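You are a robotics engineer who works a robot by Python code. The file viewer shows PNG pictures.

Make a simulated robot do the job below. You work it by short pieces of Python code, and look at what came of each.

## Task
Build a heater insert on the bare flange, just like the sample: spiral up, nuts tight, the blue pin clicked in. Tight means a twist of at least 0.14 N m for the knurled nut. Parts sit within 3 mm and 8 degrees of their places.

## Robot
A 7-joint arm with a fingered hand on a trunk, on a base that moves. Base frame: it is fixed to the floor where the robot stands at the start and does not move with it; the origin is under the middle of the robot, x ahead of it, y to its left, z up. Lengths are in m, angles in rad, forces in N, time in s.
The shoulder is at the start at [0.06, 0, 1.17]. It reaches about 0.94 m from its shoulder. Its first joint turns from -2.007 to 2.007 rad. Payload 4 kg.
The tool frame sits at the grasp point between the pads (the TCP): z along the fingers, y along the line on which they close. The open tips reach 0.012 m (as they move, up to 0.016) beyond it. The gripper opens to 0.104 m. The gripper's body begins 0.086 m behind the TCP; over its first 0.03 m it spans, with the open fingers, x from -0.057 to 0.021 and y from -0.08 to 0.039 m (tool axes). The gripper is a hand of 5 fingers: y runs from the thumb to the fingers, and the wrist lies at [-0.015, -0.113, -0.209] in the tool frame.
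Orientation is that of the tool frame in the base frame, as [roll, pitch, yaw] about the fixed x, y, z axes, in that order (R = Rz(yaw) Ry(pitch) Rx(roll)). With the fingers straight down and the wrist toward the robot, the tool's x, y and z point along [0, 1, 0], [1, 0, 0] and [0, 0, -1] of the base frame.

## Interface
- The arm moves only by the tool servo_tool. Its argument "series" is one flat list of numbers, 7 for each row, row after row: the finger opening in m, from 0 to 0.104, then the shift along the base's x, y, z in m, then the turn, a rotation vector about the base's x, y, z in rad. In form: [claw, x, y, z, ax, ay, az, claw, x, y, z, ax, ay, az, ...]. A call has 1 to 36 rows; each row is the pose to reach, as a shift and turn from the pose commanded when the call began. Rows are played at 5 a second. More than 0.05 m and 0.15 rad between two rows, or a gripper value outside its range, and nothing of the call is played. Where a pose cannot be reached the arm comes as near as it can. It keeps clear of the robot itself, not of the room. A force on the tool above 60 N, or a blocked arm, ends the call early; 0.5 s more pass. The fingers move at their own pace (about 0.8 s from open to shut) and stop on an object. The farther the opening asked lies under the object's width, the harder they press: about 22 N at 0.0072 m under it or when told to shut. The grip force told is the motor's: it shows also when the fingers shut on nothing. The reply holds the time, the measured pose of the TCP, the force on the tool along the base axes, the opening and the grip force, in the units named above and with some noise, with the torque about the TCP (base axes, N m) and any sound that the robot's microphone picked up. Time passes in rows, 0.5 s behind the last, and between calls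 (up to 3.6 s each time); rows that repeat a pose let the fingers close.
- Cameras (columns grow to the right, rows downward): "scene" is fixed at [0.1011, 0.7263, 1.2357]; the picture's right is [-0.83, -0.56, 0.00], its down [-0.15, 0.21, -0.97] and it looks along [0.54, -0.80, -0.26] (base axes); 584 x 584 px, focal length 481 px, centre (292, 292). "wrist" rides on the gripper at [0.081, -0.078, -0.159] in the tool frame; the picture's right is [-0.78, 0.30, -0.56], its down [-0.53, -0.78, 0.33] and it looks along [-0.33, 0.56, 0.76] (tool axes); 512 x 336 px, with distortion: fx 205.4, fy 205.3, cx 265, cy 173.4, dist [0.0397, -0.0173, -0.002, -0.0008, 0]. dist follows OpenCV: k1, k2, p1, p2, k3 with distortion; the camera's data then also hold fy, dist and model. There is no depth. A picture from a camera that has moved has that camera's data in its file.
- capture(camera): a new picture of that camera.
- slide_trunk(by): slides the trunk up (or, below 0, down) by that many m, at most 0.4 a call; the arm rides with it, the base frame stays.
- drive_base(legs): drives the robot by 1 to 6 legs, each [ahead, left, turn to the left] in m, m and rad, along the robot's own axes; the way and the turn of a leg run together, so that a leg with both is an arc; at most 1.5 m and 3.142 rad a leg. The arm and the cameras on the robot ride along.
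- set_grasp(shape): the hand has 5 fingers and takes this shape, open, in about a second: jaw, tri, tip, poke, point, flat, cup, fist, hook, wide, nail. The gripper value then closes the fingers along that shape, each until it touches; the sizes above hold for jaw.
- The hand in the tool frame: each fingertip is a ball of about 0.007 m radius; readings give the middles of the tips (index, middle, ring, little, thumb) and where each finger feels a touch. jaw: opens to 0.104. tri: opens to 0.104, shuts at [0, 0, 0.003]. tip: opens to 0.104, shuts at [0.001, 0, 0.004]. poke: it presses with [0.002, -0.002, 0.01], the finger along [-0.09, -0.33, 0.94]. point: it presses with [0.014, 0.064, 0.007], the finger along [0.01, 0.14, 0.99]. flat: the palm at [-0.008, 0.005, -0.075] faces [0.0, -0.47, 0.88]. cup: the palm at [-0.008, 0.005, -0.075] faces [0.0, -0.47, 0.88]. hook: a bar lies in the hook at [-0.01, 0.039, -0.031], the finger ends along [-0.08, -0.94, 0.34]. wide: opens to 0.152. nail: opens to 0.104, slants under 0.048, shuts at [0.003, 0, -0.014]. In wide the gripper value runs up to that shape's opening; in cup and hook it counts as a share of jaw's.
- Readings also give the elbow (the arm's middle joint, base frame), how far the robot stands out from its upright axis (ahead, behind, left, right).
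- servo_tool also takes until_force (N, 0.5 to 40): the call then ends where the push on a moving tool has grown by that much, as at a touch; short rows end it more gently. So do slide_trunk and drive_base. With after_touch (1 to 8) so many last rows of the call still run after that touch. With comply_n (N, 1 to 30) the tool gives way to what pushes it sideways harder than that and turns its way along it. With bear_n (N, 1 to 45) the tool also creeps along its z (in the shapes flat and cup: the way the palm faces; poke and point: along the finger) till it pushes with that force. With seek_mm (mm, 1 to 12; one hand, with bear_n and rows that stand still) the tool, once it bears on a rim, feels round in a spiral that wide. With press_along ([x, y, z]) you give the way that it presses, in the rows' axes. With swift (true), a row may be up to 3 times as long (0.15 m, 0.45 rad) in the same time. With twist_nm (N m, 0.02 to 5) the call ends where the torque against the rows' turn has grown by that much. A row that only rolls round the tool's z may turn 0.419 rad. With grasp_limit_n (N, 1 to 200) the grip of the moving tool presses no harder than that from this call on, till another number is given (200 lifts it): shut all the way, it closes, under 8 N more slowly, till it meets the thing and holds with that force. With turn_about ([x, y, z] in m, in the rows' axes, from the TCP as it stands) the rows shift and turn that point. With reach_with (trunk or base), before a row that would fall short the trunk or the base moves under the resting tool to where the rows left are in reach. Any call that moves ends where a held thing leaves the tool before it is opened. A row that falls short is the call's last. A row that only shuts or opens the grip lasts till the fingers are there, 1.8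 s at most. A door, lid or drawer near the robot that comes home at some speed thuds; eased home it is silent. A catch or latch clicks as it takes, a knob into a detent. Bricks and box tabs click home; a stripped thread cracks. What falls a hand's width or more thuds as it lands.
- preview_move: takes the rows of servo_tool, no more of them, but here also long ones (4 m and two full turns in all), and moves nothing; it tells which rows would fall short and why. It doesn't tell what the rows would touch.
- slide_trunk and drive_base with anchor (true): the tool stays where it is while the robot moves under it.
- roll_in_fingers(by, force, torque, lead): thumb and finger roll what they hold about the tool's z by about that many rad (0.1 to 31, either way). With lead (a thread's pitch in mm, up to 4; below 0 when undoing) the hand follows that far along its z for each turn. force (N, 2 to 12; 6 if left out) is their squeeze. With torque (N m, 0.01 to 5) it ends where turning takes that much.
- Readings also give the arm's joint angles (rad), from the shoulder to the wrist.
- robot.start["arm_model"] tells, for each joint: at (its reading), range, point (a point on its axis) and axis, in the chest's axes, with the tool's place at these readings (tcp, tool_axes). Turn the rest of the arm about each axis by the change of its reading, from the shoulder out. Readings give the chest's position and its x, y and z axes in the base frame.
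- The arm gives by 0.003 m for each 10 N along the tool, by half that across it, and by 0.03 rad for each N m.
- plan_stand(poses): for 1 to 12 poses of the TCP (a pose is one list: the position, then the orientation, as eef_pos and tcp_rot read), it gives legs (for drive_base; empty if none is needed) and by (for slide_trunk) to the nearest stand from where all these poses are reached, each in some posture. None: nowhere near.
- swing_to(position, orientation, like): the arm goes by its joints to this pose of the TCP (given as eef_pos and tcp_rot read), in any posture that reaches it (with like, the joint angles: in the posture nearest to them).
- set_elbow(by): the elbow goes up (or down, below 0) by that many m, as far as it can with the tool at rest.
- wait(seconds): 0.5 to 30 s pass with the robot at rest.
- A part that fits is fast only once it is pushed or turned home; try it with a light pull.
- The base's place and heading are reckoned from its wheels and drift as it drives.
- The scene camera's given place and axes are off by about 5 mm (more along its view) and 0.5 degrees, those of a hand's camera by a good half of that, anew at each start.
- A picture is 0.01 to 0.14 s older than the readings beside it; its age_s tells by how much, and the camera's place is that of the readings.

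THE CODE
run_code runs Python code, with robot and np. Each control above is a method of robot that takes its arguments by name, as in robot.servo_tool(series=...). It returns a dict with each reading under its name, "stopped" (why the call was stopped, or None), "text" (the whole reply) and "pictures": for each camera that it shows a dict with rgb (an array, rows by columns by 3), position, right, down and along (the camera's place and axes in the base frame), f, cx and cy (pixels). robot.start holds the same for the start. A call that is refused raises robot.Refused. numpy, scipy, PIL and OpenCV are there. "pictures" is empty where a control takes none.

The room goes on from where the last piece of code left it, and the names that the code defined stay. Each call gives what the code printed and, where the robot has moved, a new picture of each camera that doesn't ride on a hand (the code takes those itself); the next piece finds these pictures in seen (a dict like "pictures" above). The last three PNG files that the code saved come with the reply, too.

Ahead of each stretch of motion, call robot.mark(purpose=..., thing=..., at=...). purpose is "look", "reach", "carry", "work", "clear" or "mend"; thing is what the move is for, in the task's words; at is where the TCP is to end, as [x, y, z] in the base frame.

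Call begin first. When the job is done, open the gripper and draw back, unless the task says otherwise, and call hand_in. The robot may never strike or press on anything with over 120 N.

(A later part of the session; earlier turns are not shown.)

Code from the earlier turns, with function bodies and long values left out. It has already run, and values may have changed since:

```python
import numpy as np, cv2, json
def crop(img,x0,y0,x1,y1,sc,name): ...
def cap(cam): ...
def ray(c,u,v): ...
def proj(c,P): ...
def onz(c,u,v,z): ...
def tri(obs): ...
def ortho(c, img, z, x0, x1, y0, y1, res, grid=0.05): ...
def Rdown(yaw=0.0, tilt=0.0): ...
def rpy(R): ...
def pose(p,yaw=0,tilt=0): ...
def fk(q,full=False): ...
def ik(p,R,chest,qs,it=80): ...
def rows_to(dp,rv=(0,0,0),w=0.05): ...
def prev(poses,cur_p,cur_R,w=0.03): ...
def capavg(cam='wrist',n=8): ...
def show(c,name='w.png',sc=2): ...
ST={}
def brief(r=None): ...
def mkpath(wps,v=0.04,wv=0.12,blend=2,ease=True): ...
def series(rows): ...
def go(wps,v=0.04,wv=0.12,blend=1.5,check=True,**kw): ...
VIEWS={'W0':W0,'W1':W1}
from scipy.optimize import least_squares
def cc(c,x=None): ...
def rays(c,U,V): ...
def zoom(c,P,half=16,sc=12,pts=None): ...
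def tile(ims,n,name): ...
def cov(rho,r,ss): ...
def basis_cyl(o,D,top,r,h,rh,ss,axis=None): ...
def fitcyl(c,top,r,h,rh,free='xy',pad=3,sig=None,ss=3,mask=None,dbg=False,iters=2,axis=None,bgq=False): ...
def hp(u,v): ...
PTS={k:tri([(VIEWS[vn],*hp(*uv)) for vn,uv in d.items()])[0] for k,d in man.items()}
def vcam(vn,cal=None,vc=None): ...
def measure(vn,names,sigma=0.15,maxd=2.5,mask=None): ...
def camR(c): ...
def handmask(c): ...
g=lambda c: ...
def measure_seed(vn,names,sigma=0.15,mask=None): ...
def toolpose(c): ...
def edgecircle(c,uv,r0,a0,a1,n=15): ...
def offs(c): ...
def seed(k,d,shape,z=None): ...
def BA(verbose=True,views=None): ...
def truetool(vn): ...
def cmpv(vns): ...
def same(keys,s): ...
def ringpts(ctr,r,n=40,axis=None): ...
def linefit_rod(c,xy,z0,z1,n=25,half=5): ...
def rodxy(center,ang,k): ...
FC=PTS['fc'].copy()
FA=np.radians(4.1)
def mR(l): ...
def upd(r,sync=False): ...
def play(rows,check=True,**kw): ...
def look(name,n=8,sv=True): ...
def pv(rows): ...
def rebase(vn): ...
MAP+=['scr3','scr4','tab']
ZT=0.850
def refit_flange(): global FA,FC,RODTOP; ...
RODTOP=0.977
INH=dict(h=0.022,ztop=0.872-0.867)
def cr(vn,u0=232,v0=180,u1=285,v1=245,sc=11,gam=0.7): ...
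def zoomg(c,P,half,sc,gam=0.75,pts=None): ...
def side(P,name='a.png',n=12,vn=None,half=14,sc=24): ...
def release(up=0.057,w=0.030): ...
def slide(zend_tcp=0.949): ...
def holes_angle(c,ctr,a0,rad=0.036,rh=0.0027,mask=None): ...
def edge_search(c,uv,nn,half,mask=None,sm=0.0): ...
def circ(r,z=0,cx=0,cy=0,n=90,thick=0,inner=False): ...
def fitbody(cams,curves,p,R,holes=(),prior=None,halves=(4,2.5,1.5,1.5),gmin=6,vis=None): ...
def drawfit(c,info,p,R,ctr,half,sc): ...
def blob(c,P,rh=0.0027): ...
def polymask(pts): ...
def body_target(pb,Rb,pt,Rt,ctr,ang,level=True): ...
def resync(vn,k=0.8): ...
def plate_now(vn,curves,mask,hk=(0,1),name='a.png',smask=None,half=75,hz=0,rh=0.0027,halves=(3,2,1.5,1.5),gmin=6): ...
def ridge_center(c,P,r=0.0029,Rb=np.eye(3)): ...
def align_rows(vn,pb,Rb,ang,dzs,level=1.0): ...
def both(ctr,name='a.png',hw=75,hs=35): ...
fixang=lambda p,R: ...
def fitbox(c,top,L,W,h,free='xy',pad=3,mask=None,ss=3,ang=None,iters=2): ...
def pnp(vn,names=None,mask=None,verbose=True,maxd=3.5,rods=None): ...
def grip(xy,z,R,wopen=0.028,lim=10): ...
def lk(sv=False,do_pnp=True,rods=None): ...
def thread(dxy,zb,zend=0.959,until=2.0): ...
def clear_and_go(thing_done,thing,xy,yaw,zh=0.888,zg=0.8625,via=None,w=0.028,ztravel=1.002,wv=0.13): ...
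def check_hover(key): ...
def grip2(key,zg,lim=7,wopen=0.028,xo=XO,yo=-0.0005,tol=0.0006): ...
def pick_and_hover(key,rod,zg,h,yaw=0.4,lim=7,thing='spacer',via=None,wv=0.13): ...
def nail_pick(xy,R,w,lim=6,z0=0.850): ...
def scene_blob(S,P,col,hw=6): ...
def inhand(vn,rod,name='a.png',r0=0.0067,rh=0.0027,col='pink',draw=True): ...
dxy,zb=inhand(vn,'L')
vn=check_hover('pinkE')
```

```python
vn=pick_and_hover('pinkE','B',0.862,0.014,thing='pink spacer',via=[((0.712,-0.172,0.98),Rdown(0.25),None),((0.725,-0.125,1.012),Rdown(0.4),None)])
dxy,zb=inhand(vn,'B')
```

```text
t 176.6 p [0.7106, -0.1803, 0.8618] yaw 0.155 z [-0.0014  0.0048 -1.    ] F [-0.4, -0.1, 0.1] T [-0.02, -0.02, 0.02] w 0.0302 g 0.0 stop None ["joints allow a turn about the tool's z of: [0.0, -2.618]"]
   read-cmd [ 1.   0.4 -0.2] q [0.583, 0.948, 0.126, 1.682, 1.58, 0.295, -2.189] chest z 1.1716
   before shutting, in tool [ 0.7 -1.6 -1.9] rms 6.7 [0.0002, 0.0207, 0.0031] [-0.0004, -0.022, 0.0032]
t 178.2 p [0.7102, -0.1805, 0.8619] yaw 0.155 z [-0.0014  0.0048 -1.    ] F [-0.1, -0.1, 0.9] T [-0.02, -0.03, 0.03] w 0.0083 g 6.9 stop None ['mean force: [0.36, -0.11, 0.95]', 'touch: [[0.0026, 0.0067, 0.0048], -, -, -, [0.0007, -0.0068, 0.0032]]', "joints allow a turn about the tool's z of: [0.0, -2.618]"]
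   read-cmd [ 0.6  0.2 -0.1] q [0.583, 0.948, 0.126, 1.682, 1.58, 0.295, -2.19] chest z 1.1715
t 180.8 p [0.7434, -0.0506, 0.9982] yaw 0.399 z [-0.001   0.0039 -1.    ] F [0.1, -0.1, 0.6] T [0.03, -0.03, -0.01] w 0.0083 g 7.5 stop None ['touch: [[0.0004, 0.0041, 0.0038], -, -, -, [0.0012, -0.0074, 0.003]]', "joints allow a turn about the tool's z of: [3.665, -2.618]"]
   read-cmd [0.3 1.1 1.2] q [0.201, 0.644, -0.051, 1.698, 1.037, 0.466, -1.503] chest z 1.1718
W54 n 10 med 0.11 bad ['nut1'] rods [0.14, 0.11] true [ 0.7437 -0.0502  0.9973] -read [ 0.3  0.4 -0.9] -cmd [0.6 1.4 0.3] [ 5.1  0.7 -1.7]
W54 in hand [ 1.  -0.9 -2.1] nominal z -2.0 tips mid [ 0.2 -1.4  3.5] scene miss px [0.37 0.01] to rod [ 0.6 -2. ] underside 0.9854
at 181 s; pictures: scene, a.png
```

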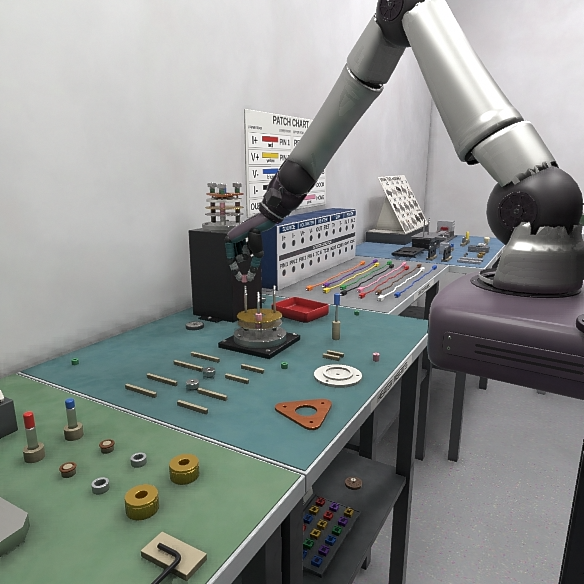

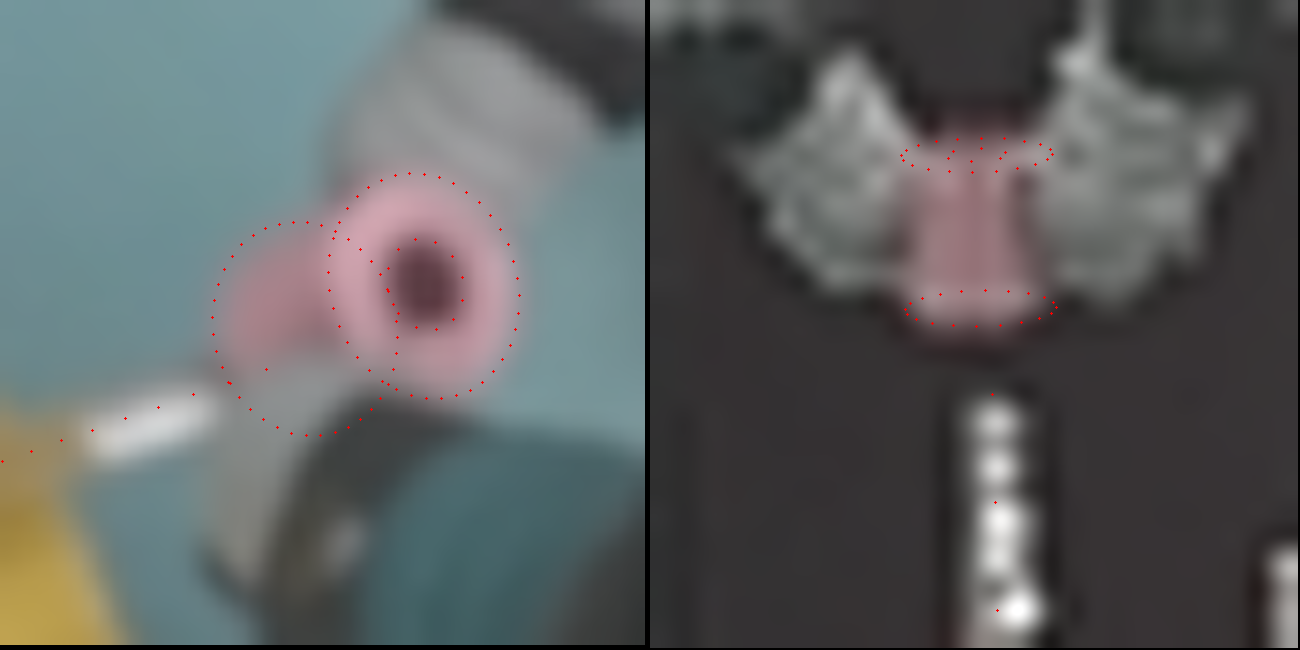

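```python
ok=thread(dxy-0.0001*ST['R'][:2,1],zb,until=2.3)
```

```text
t 183.3 p [0.7432, -0.0521, 0.9706] yaw 0.399 z [-0.001   0.0039 -1.    ] F [-0.3, 0.5, -0.1] T [0.02, 0.01, -0.02] w 0.0083 g 7.1 stop None ['touch: [[0.0011, 0.0052, 0.0045], -, -, -, [0.001, -0.007, 0.003]]', "joints allow a turn about the tool's z of: [3.665, -2.618]"]
   read-cmd [-0.4  1.6  0. ] q [0.232, 0.698, -0.016, 1.7, 1.114, 0.428, -1.607] chest z 1.1717
at 183 s; pictures: scene, a.png
```

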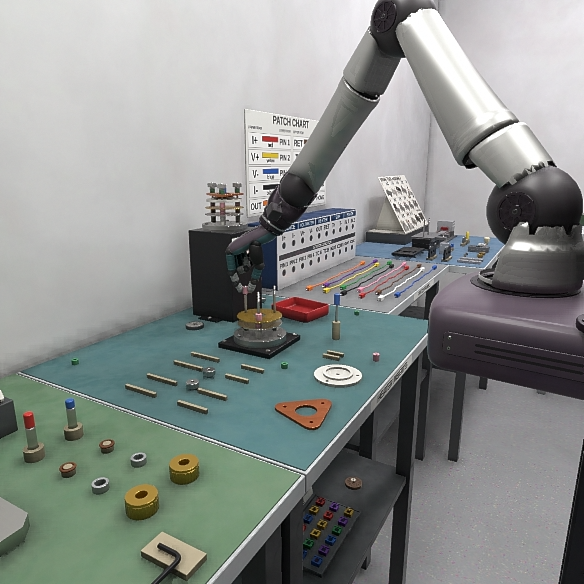

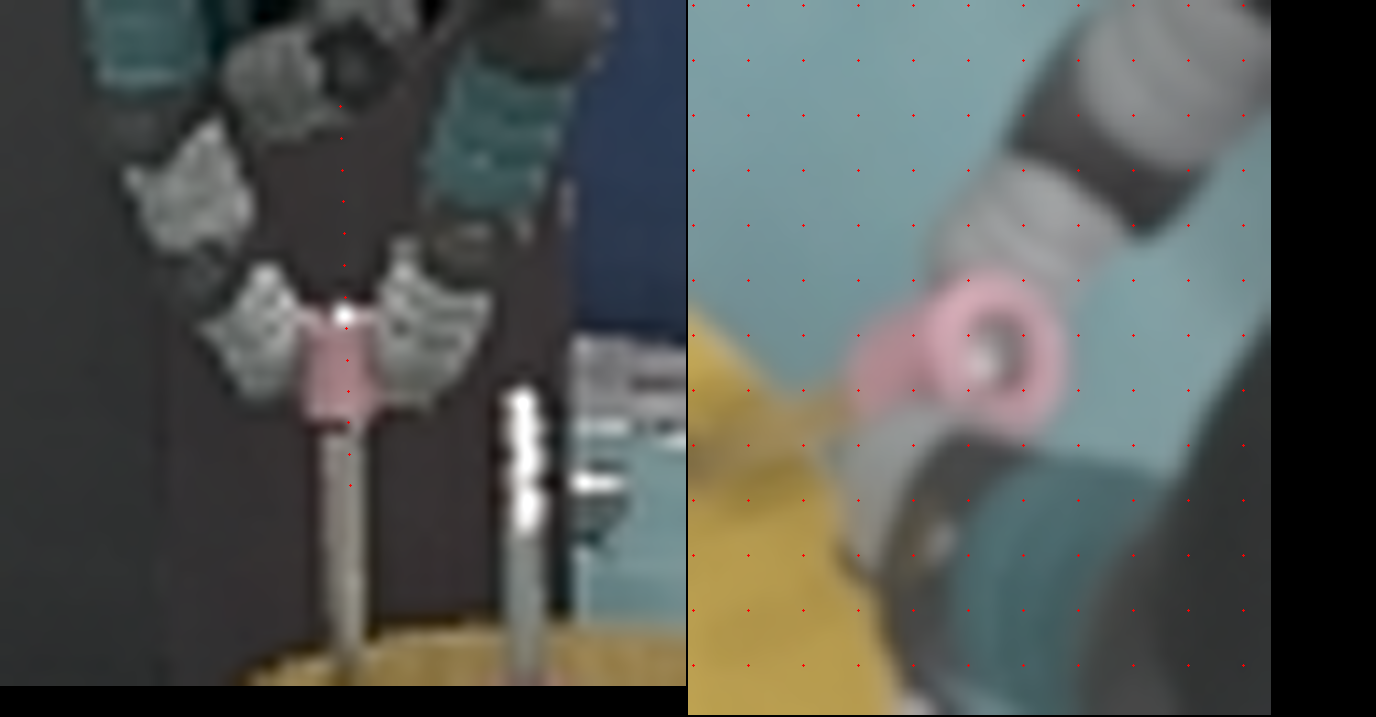

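```python
clear_and_go('pink spacer','pink spacer',PTS['pinkF'],0.8,via=[((0.64,-0.06,1.008),Rdown(0.55),0.028),((0.51,-0.095,0.975),Rdown(0.8),0.028)])
vn=check_hover('pinkF')
```

```text
t 185.1 p [0.7444, -0.0525, 0.9754] yaw 0.399 z [-0.001   0.0039 -1.    ] F [-0.7, 0.0, -0.8] T [0.0, 0.0, -0.04] w 0.0285 g 0.1 stop None ["joints allow a turn about the tool's z of: [3.665, -2.618]"]
   read-cmd [0.8 1.2 0.8] q [0.227, 0.691, -0.023, 1.698, 1.103, 0.436, -1.592] chest z 1.1717
t 188.3 p [0.4604, -0.1102, 0.8877] yaw 0.798 z [-0.0018  0.0053 -1.    ] F [0.6, 0.0, 0.7] T [-0.04, 0.02, -0.01] w 0.0286 g 0.0 stop None ["joints allow a turn about the tool's z of: [1.222, -3.316]"]
   read-cmd [ 0.5  0.4 -0.3] q [0.794, 0.682, -0.007, 2.286, 1.316, 0.677, -2.854] chest z 1.1695
W56 n 15 med 0.12 bad ['tab'] rods [] true [ 0.46   -0.1094  0.888 ] -read [-0.4  0.8  0.3] -cmd [0.  1.2 0. ] [ 7.7  3.8 -3.7]
pinkF [ 0.4598 -0.1106  0.864 ] map [ 0.4599 -0.1106  0.864 ] rms 8.7 tool [-0.9 -1.  24. ]
at 188 s; pictures: scene, a.png
```

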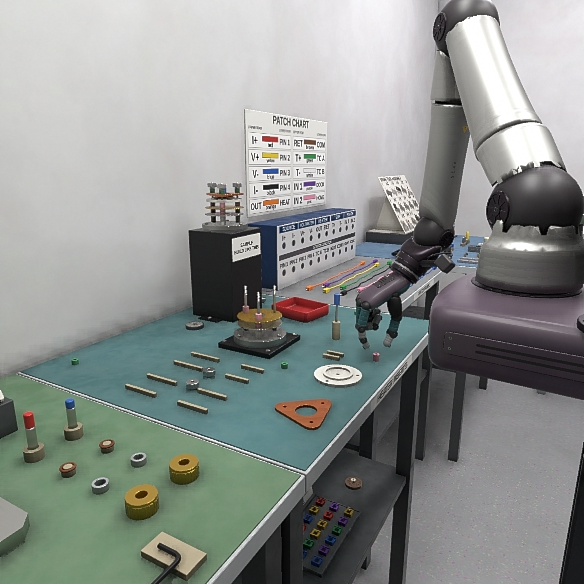

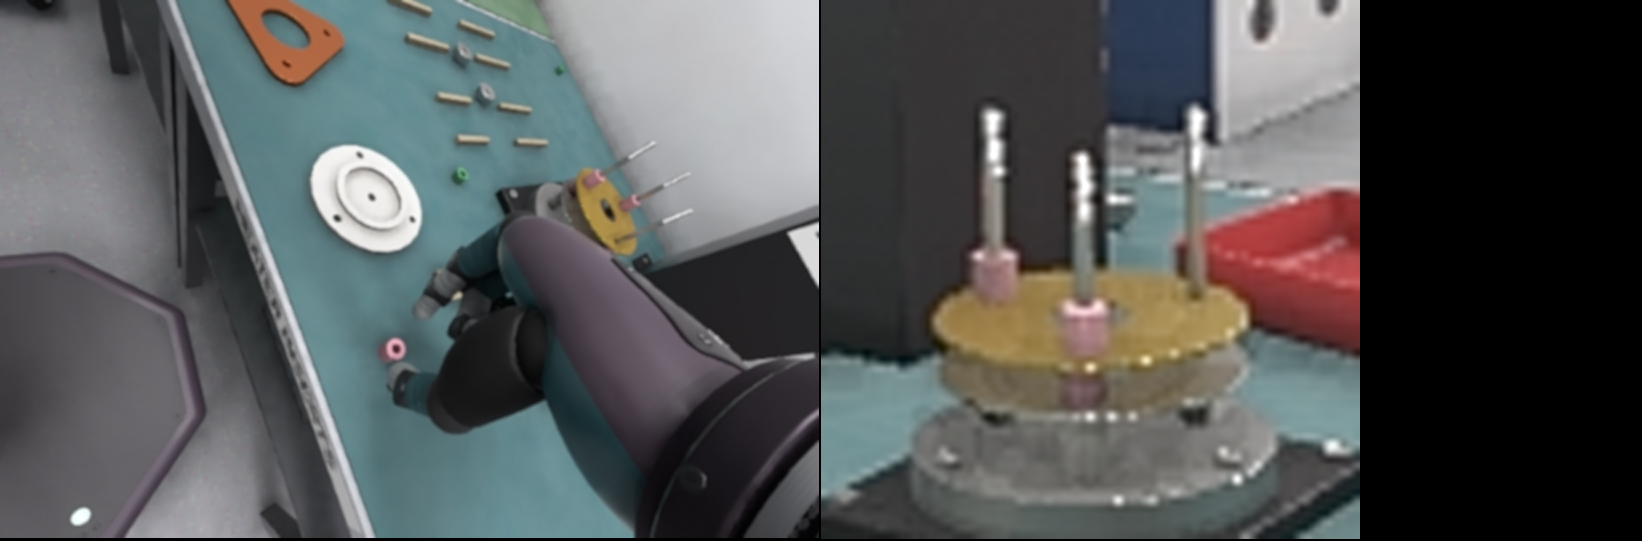

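```python
vn=pick_and_hover('pinkF','R',0.862,0.014,thing='pink spacer',via=[((0.50,-0.098,0.965),Rdown(0.7),None),((0.60,-0.088,1.01),Rdown(0.4),None)])
dxy,zb=inhand(vn,'R')
```

```text
t 189.3 p [0.4599, -0.1109, 0.8627] yaw 0.797 z [-0.0018  0.0053 -1.    ] F [0.6, -0.9, 0.4] T [-0.01, 0.03, -0.03] w 0.0286 g 0.2 stop None ['touch: [[0.0029, 0.0227, 0.0129], -, -, -, -]', "joints allow a turn about the tool's z of: [0.0, -3.316]"]
   read-cmd [-0.8 -0.1  0.7] q [0.817, 0.778, 0.016, 2.258, 1.388, 0.649, -2.953] chest z 1.1695
   before shutting, in tool [ 1.3 -0.1 -1.5] rms 8.9 [0.0002, 0.0209, 0.0041] [0.0, -0.0219, 0.0033]
t 190.9 p [0.4599, -0.111, 0.8626] yaw 0.797 z [-0.0018  0.0053 -1.    ] F [-0.5, -1.0, 1.2] T [-0.02, -0.01, 0.0] w 0.0096 g 2.8 stop None ['mean force: [-0.03, -0.07, 0.68]', 'touch: [[0.003, 0.0046, 0.0036], -, -, -, [0.0024, -0.0092, 0.0039]]', "joints allow a turn about the tool's z of: [0.0, -3.316]"]
   read-cmd [-0.8 -0.2  0.6] q [0.819, 0.778, 0.016, 2.258, 1.388, 0.649, -2.955] chest z 1.1695
Traceback (most recent call last):
  File "code88", line 2, in <module>
    vn=pick_and_hover('pinkF','R',0.862,0.014,thing='pink spacer',via=[((0.50,-0.098,0.965),Rdown(0.7),None),((0.60,-0.088,1.01),Rdown(0.4),None)])
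  File "code73", line 16, in pick_and_hover
    grip2(key,zg,lim)
    ~~~~~^^^^^^^^^^^^
  File "code73", line 14, in grip2
    assert ST['r']['gripper_width']>0.003 and ST['r']['grasp_force']>0.5*lim
           ^^^^^^^^^^^^^^^^^^^^^^^^^^^^^^^^^^^^^^^^^^^^^^^^^^^^^^^^^^^^^^^^^
AssertionError
at 191 s; pictures: scene
```

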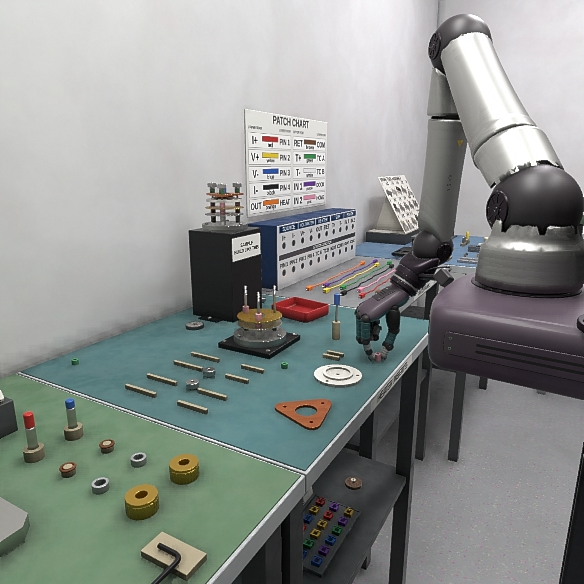

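```python
print(ST['r']['fingertips'])
v1=lk(do_pnp=False)
r=play([(ST['p'].copy(),ST['R'],0.0)],grasp_limit_n=7);print(r['fingertips'])
v2=lk(do_pnp=False);tile([cr(v1),cr(v2)],2,'a.png')
```

```text
[[0.0011, 0.0088, 0.004], [-0.0091, -0.0043, -0.0524], [-0.0245, -0.0068, -0.0601], [-0.0362, -0.0083, -0.066], [-0.0001, -0.0156, 0.0033]]
t 191.2 p [0.46, -0.1109, 0.8626] yaw 0.797 z [-0.0018  0.0053 -1.    ] F [0.3, 0.1, 0.4] T [0.01, 0.01, -0.01] w 0.0091 g 3.3 stop None ['mean force: [-0.18, 0.17, 0.04]', 'touch: [[0.0031, 0.0031, 0.0044], -, -, -, [0.0024, -0.0095, 0.0033]]', "joints allow a turn about the tool's z of: [0.0, -3.316]"]
   read-cmd [-0.7 -0.1  0.6] q [0.819, 0.778, 0.016, 2.258, 1.388, 0.649, -2.955] chest z 1.1695
[[0.0011, 0.0088, 0.004], [-0.0081, -0.0038, -0.0527], [-0.0251, -0.0059, -0.0609], [-0.0376, -0.0073, -0.0669], [-0.0001, -0.0156, 0.0033]]
at 191 s; pictures: scene, a.png
```

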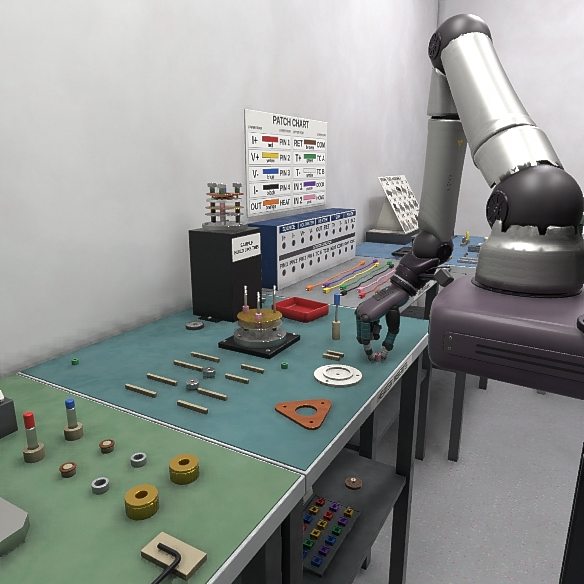

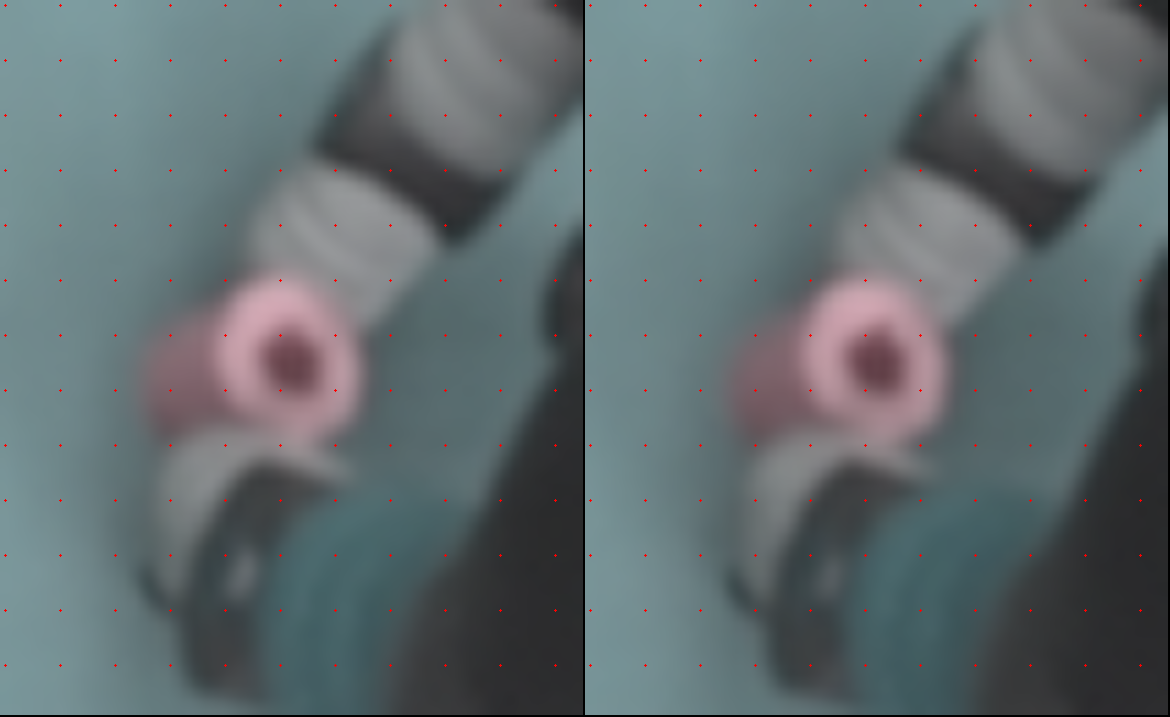

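```python
robot.mark(purpose='mend',thing='pink spacer',at=[0.458,-0.111,0.8628])
pt,Rt=truetool(v2);f=fitcyl(vcam(v2),pt+Rt@[0.003,-0.002,-0.0015],0.0068,0,0.0027,pad=1);e_=Rt.T@(f['top']-pt);print(e_*1e3)
R=ST['R'];p=ST['p'].copy();t=p+R[:,0]*(e_[0]-0.0003)+R[:,1]*(e_[1]+0.001);t[2]=0.8627
play([(p,R,0.024),(t,R,0.024),(t,R,0.024)])
v1=lk(do_pnp=False);pt,Rt=truetool(v1);f=fitcyl(vcam(v1),np.r_[f['top'][:2],0.864],0.0068,0,0.0027,pad=1);e_=Rt.T@(f['top']-pt);print(e_*1e3,ST['r']['fingertips'][0],ST['r']['fingertips'][4])
tile([cr(v1)],1,'a.png')
```

```text
[ 2.0549 -2.4706 -1.505 ]
t 192.7 p [0.4595, -0.1101, 0.8635] yaw 0.797 z [-0.0018  0.0053 -1.    ] F [-1.3, 0.4, 0.0] T [0.03, 0.0, 0.0] w 0.0246 g 0.0 stop None ["joints allow a turn about the tool's z of: [0.0, -3.316]"]
   read-cmd [1.1 0.5 0.8] q [0.82, 0.775, 0.014, 2.264, 1.388, 0.649, -2.96] chest z 1.1695
[ 0.662  -2.0263 -1.1377] [0.0004, 0.0188, 0.0037] [-0.0005, -0.0199, 0.0026]
at 193 s; pictures: scene, a.png
```

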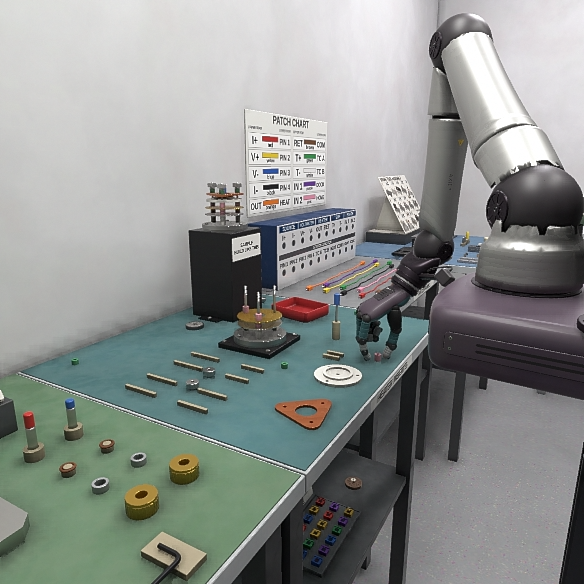

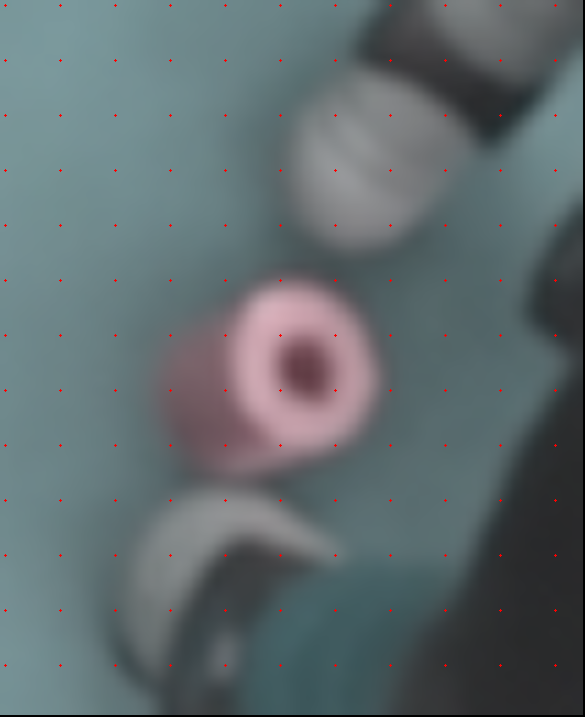

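```python
def hover(key,rod,zg,h,yaw=0.4,thing='spacer',via=None,wv=0.13,zmark=0.97):
    INH.update(h=h,ztop=ZT+h-zg,key=key,vg=lk(do_pnp=False))
    rl=rodxy(FC,FA,rod);zh=RODTOP+0.008+(zg-ZT)
    robot.mark(purpose='carry',thing=thing,at=[float(rl[0]),float(rl[1]),zmark])
    p=ST['p'].copy();u=rl-p[:2];L=np.linalg.norm(u);u/=L;Rn=Rdown(yaw)
    wps=[(p+[0,0,0.025],None,None,0.02)]+(via or [(np.r_[rl-u*min(L,max(0.13,0.55*L)),zh+0.014],Rn,None)])+[(np.r_[rl-0.01*u,zh+0.010],Rn,None),(np.r_[rl,zh],Rn,None,0.012),(np.r_[rl,zh],Rn,None)]
    go(wps,wv=wv);return lk(rods='BLR')
r=play([(ST['p'].copy(),ST['R'],0.0)],grasp_limit_n=7)
assert r['gripper_width']>0.003 and r['grasp_force']>5
vn=hover('pinkF','R',0.8627,0.014,thing='pink spacer',via=[((0.50,-0.098,0.965),Rdown(0.7),None),((0.60,-0.088,1.01),Rdown(0.4),None)])
dxy,zb=inhand(vn,'R')
```

```text
t 194.3 p [0.4594, -0.11, 0.8635] yaw 0.797 z [-0.0018  0.0053 -1.    ] F [0.4, -0.1, -0.1] T [0.03, 0.01, 0.0] w 0.0073 g 7.0 stop None ['mean force: [0.09, 0.11, 0.04]', 'touch: [[0.0013, 0.0041, 0.0043], -, -, -, [-0.002, -0.0083, 0.0035]]', "joints allow a turn about the tool's z of: [0.0, -3.316]"]
   read-cmd [1.  0.6 0.8] q [0.82, 0.775, 0.014, 2.264, 1.388, 0.649, -2.96] chest z 1.1695
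t 197.3 p [0.6928, -0.0865, 0.9973] yaw 0.406 z [-0.0002  0.0021 -1.    ] F [-0.3, -0.1, -0.7] T [-0.01, 0.0, 0.01] w 0.0074 g 7.5 stop None ['touch: [[0.0016, 0.0052, 0.0044], -, -, -, [0.0001, -0.0088, 0.0029]]', "joints allow a turn about the tool's z of: [4.014, -2.967]"]
   read-cmd [ 1.3  0.3 -0.4] q [0.339, 0.564, -0.012, 1.843, 1.108, 0.489, -1.696] chest z 1.1706
W62 n 12 med 0.07 bad ['scr3'] rods [-0.0, 0.11, -0.1] true [ 0.6918 -0.0856  0.9975] -read [-1.   0.9  0.2] -cmd [ 0.3  1.2 -0.2] [1.4 0.7 4.1]
W62 in hand [ 1.1 -1.6 -1.6] nominal z -1.3 tips mid [ 0.6 -1.4  3.7] scene miss px [0.29 0.06] to rod [ 1.6 -1.6] underside 0.9851
at 197 s; pictures: scene, a.png
```

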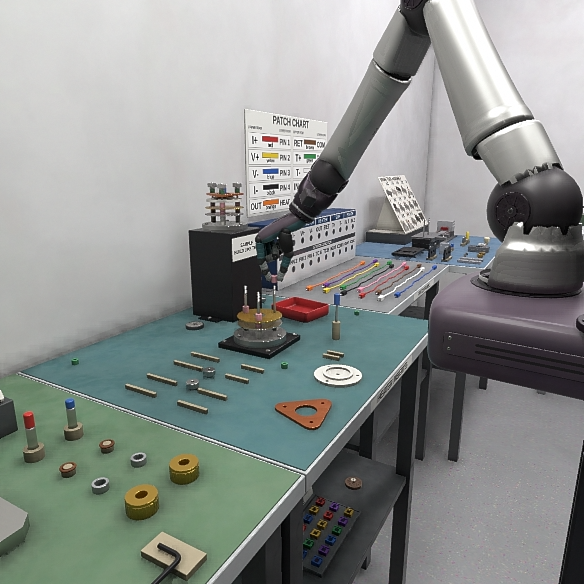

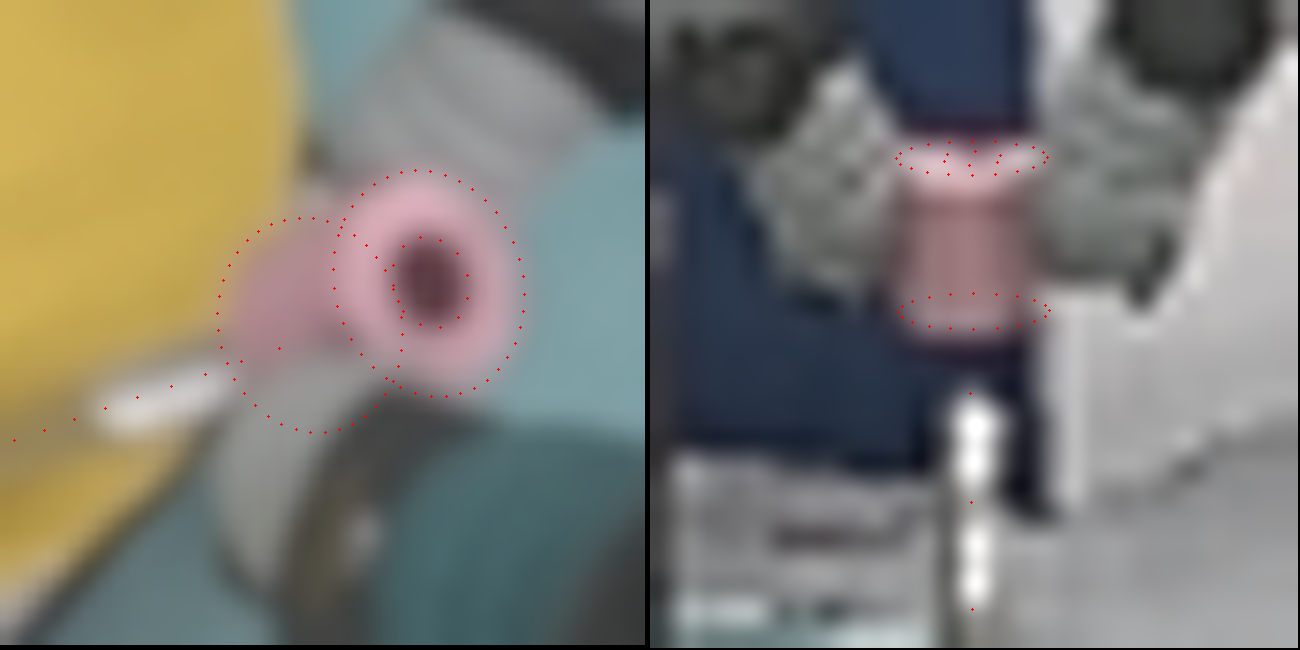

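```python
ok=thread(dxy-0.0002*ST['R'][:2,1],zb,until=2.3)
wc=PTS['wc'];AW=np.mean([np.arctan2(*(PTS[k]-wc)[1::-1])+o for k,o in (('wh1',-2*np.pi/3),('wh2',2*np.pi/3),('wh3',0))]);print(np.degrees(AW))
p=ST['p']
for psi in (AW,AW+0.2):
    pv(mkpath([(np.r_[p[:2],1.006],None,0.03),((0.56,-0.02,1.0),Rdown(psi),0.104),(np.r_[wc[:2],0.90],Rdown(psi),0.104),(np.r_[wc[:2],0.858],Rdown(psi),0.104)]))
```

```text
t 199.7 p [0.6941, -0.0886, 0.9717] yaw 0.406 z [-0.0002  0.0021 -1.    ] F [-0.3, 0.3, -1.2] T [0.01, 0.01, 0.0] w 0.0074 g 6.6 stop None ['touch: [[0.0023, 0.005, 0.0045], -, -, -, [0.0004, -0.0088, 0.0023]]', "joints allow a turn about the tool's z of: [6.283, -2.967]"]
   read-cmd [ 1.1 -0.2  0.1] q [0.384, 0.623, 0.037, 1.841, 1.178, 0.445, -1.798] chest z 1.1706
-33.94141870880981
16 every row is in reach
fingertips at the last pose, as now bent (base frame): [[0.494, -0.004, 0.854], [0.48, -0.006, 0.916], [0.468, -0.018, 0.924], [0.461, -0.028, 0.928], [0.476, 0.008, 0.855]]
14 every row is in reach
fingertips at the last pose, as now bent (base frame): [[0.495, -0.003, 0.854], [0.481, -0.007, 0.916], [0.472, -0.022, 0.924], [0.467, -0.033, 0.928], [0.475, 0.006, 0.855]]
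at 200 s; pictures: scene, a.png
```

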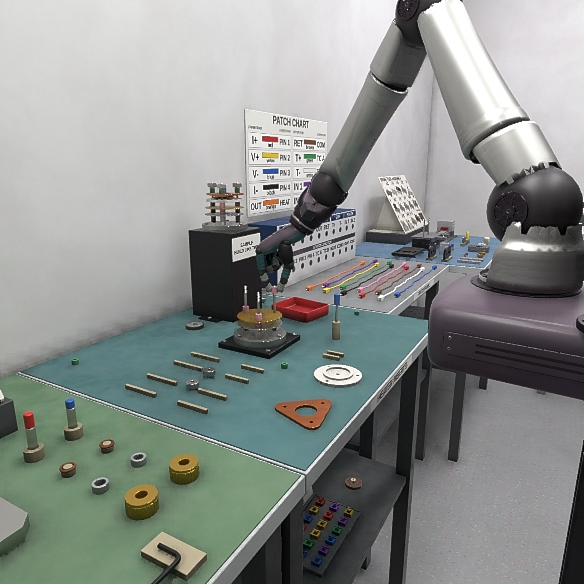

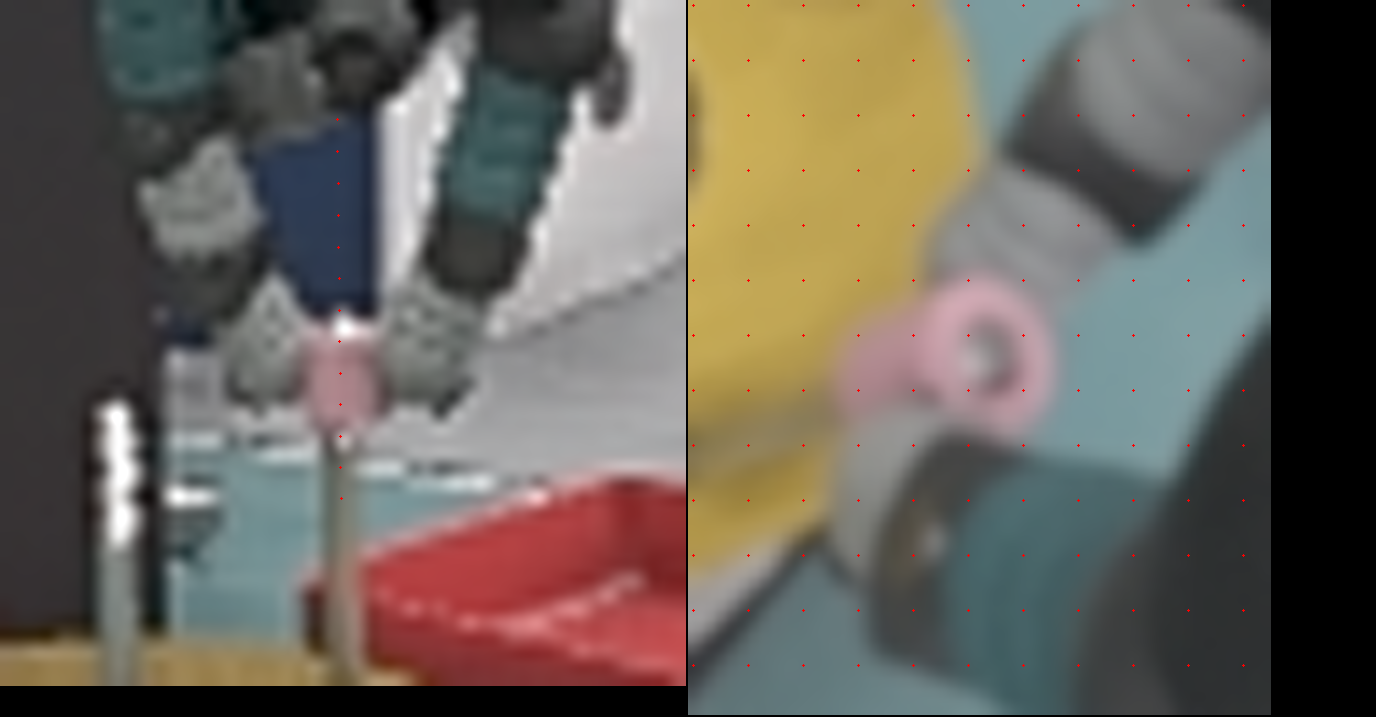

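```python
p=ST['p'].copy();R=ST['R'];psi=AW+0.12;Rn=Rdown(psi)
robot.mark(purpose='clear',thing='pink spacer',at=[float(p[0]),float(p[1]),1.005])
play([(p+[0,0,0.0005],R,0.026),(p+[0,0,0.004],R,0.028)])
robot.mark(purpose='reach',thing='white plate',at=[float(wc[0]),float(wc[1]),0.861])
go([(np.r_[p[:2],1.006],R,0.03,0.022),((0.58,-0.03,1.0),Rdown(psi*0.7),0.07),(np.r_[wc[:2],0.93],Rn,0.104),(np.r_[wc[:2],0.89],Rn,0.104,0.025),(np.r_[wc[:2],0.89],Rn,0.104)])
upd(robot.set_grasp(shape='tri'));ST['w']=0.104;print(ST['r']['fingertips'],ST['r']['gripper_width'])
vn=lk(True,do_pnp=False)
S=capavg('scene',8);tile([zoomg(cc(S),np.r_[wc[:2],0.89],50,7),zoomg(cc(S),np.r_[FC[:2],0.93],38,9)],2,'a.png')
```

```text
t 201.3 p [0.6945, -0.0868, 0.975] yaw 0.406 z [-0.0002  0.0021 -1.    ] F [0.4, -0.2, -0.3] T [-0.02, 0.0, 0.0] w 0.0273 g 0.1 stop None ["joints allow a turn about the tool's z of: [6.283, -2.967]"]
   read-cmd [ 1.5  1.6 -0.6] q [0.375, 0.614, 0.031, 1.84, 1.164, 0.45, -1.778] chest z 1.1706
t 205.3 p [0.4858, -0.0011, 0.8917] yaw -0.468 z [ 0.0023 -0.0012 -1.    ] F [0.0, 0.4, -0.3] T [-0.02, -0.03, 0.0] w 0.0973 g 0.0 stop None ["joints allow a turn about the tool's z of: [5.585, -1.92]"]
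   read-cmd [-0.  -0.8  1.7] q [-1.18, 1.066, -0.941, 2.569, 2.786, 0.579, -1.625] chest z 1.1717
[[0.0095, 0.0592, 0.0034], [-0.0085, 0.0545, 0.0036], [-0.0243, -0.0068, -0.0558], [-0.0359, -0.0085, -0.0617], [0.0001, -0.0598, 0.0024]] 0.0997
at 206 s; pictures: scene, w.png, a.png
```

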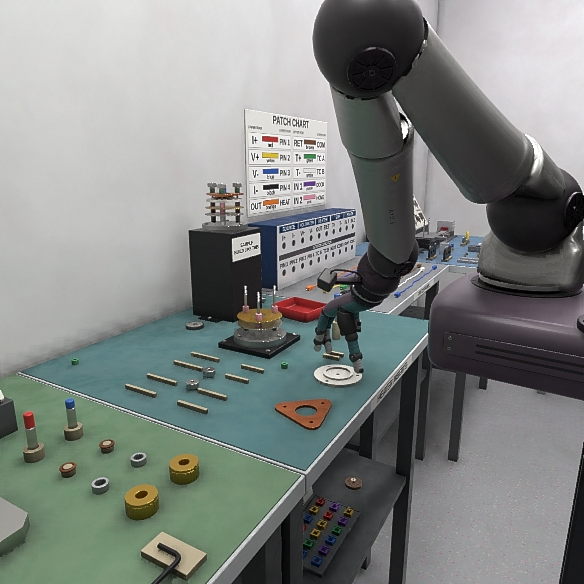

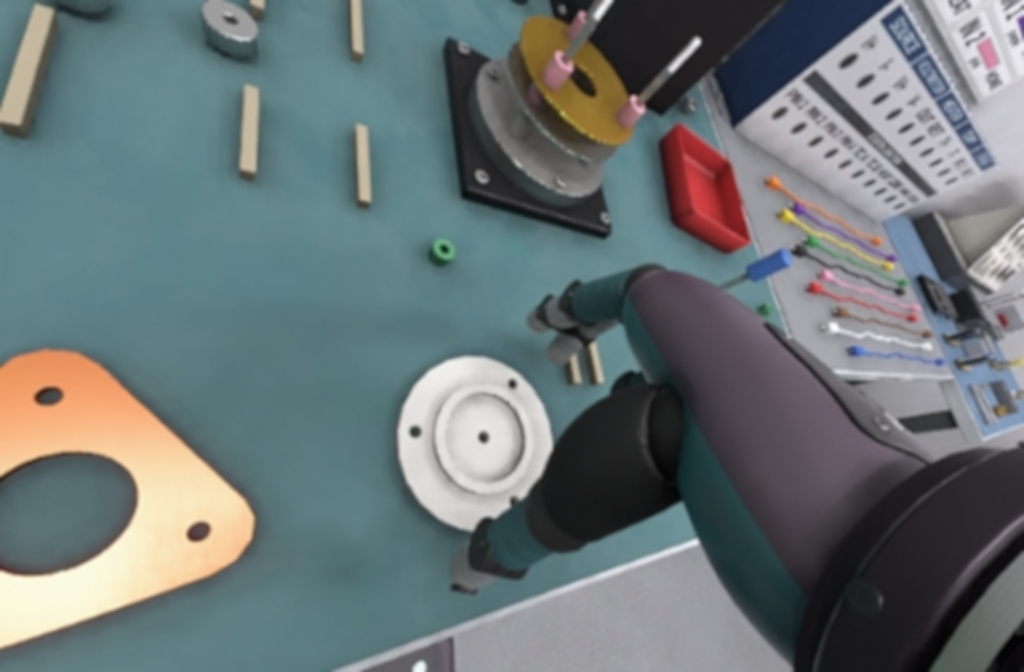

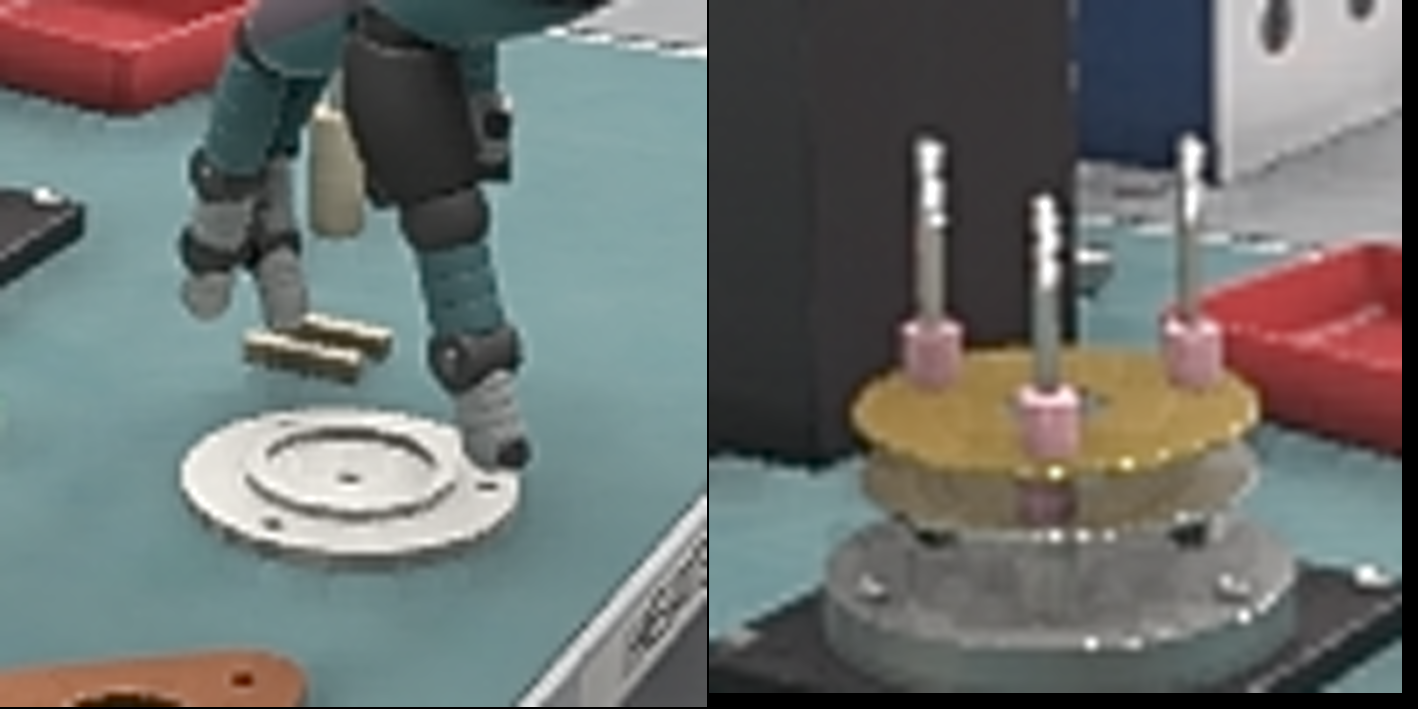

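```python
TRIM=polymask([(512,130),(300,130),(280,140),(262,155),(268,183),(290,185),(305,180),(305,195),(285,208),(268,238),(250,258),(236,260),(224,280),(225,298),(265,292),(300,272),(340,255),(380,336),(512,336)])
pnp(vn,mask=TRIM);c=vcam(vn);pt,Rt=truetool(vn)
for r0,z in ((0.045,0.856),(0.0255,0.860),(0.021,0.860)):
    a=np.linspace(0,2*np.pi,60,endpoint=False);N=np.c_[np.cos(a),np.sin(a),0*a];P=np.r_[wc[:2],z]+r0*N;uv=proj(c,P);dv=(proj(c,P+1e-3*N)-uv);sc_=np.linalg.norm(dv,axis=1);off,st,ok=edge_search(c,uv,dv/sc_[:,None],2.5,TRIM)
    print(r0,np.where(ok&(st>4),off/sc_,np.nan)[::3].round(1))
print((Rt.T@(wc-pt)*1e3).round(1))
tile([zoomg(c,wc,50,9,gam=1.6,pts=np.vstack([ringpts(wc,0.045,60),ringpts(wc+[0,0,.004],0.0255),ringpts(wc+[0,0,.004],0.021)]))],1,'a.png')
```

```text
W64 n 10 med 0.12 bad ['scr2'] rods [] true [ 0.486  -0.0008  0.8905] -read [ 0.1  0.3 -1.2] -cmd [ 0.1 -0.5  0.5] [ 2.7 -1.8  4.1]
0.045 [-0.9 -1.2 -1.1 -1.  -0.9  nan  nan -1.3  nan -1.   nan  nan  nan  nan  nan -1.1 -1.5  nan  nan -1.1]
0.0255 [nan nan nan 1.8 2.1 nan nan nan nan nan 1.7 nan nan nan nan nan nan nan nan nan]
0.021 [1.9 1.9 1.8 nan nan nan nan nan nan nan nan nan nan 1.7 nan 1.7 1.6 2.  1.9 1.8]
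[ 0.3 -0.4 34.7]
at 206 s; pictures: a.png
```

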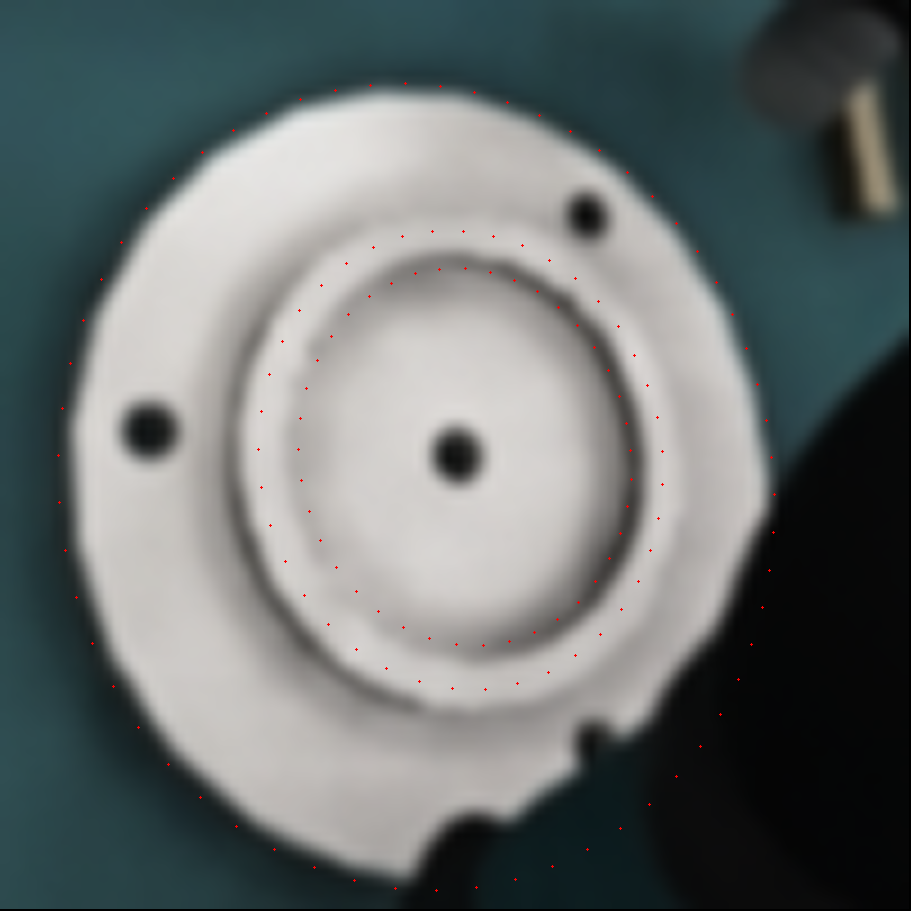

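```python
resync(vn,0.6);R=ST['R'];xy=wc[:2]+0.001*R[:2,1]
go([(np.r_[xy,0.865],R,0.104,0.012)],blend=1);p=ST['p'].copy()
r=play([(p+[0,0,-0.0015*k],R,0.104) for k in range(1,7)],until_force=2);ST['p'][:2]=p[:2];print(r['fingertips']);p=ST['p'].copy()
r=play([(p,R,0.06)]*2,grasp_limit_n=14);print(r['fingertips'])
for k in ('wc','wh1','wh2','wh3'): MAP.remove(k)
vn=lk(do_pnp=False);S=capavg('scene',8);tile([zoomg(vcam(vn),wc,75,5,gam=1.3),zoomg(cc(S),np.r_[wc[:2],0.87],38,10)],2,'a.png')
```

```text
t 207.8 p [0.4869, 0.0001, 0.8651] yaw -0.470 z [ 0.0023 -0.0012 -1.    ] F [0.5, 0.2, -0.6] T [0.0, 0.02, -0.01] w 0.1018 g 0.0 stop None ["joints allow a turn about the tool's z of: [5.411, -1.92]"]
   read-cmd [0.2 0.8 0.1] q [-1.215, 1.255, -0.913, 2.534, 2.786, 0.67, -1.468] chest z 1.1694
t 209.2 p [0.4874, -0.0008, 0.8608] yaw -0.469 z [ 0.0036 -0.003  -1.    ] F [0.1, -0.2, 0.5] T [0.01, -0.04, 0.04] w 0.1018 g 0.0 stop stopped in row 5: the force on the tool changed by as much as was asked; the commanded pose now lies on the row's line, as far along as the tool got ['touch: [-, [-0.0113, 0.062, 0.0123], -, -, -]', "joints allow a turn about the tool's z of: [5.411, -1.92]", "stopped in row 5: the force on the tool changed by as much as was asked; the commanded pose now lies on the row's line, as far along as the tool got"]
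   read-cmd [0. 0. 0.] q [-1.251, 1.318, -0.93, 2.529, 2.754, 0.696, -1.381] chest z 1.1696
[[0.0095, 0.0592, 0.0034], [-0.0095, 0.0589, 0.0044], [-0.0243, -0.0068, -0.0558], [-0.0359, -0.0085, -0.0617], [0.0001, -0.0598, 0.0024]]
t 210.4 p [0.486, -0.0002, 0.8623] yaw -0.469 z [ 0.0014 -0.0007 -1.    ] F [-0.7, 0.4, 2.6] T [0.0, 0.07, -0.02] w 0.0783 g 4.7 stop None ['mean force: [-0.25, -0.08, 1.72]', 'touch: [[0.0085, 0.0422, 0.0061], [-0.0073, 0.042, 0.0065], -, -, [0.0009, -0.0444, 0.0061]]', "joints allow a turn about the tool's z of: [5.411, -1.92]"]
   read-cmd [-0.7  0.5  1.5] q [-1.251, 1.311, -0.932, 2.531, 2.749, 0.695, -1.381] chest z 1.1697
[[0.0096, 0.0456, 0.0041], [-0.0084, 0.0467, 0.0039], [-0.0255, -0.0073, -0.0592], [-0.0355, -0.0076, -0.0642], [0.0004, -0.0504, 0.0035]]
at 210 s; pictures: scene, a.png
```

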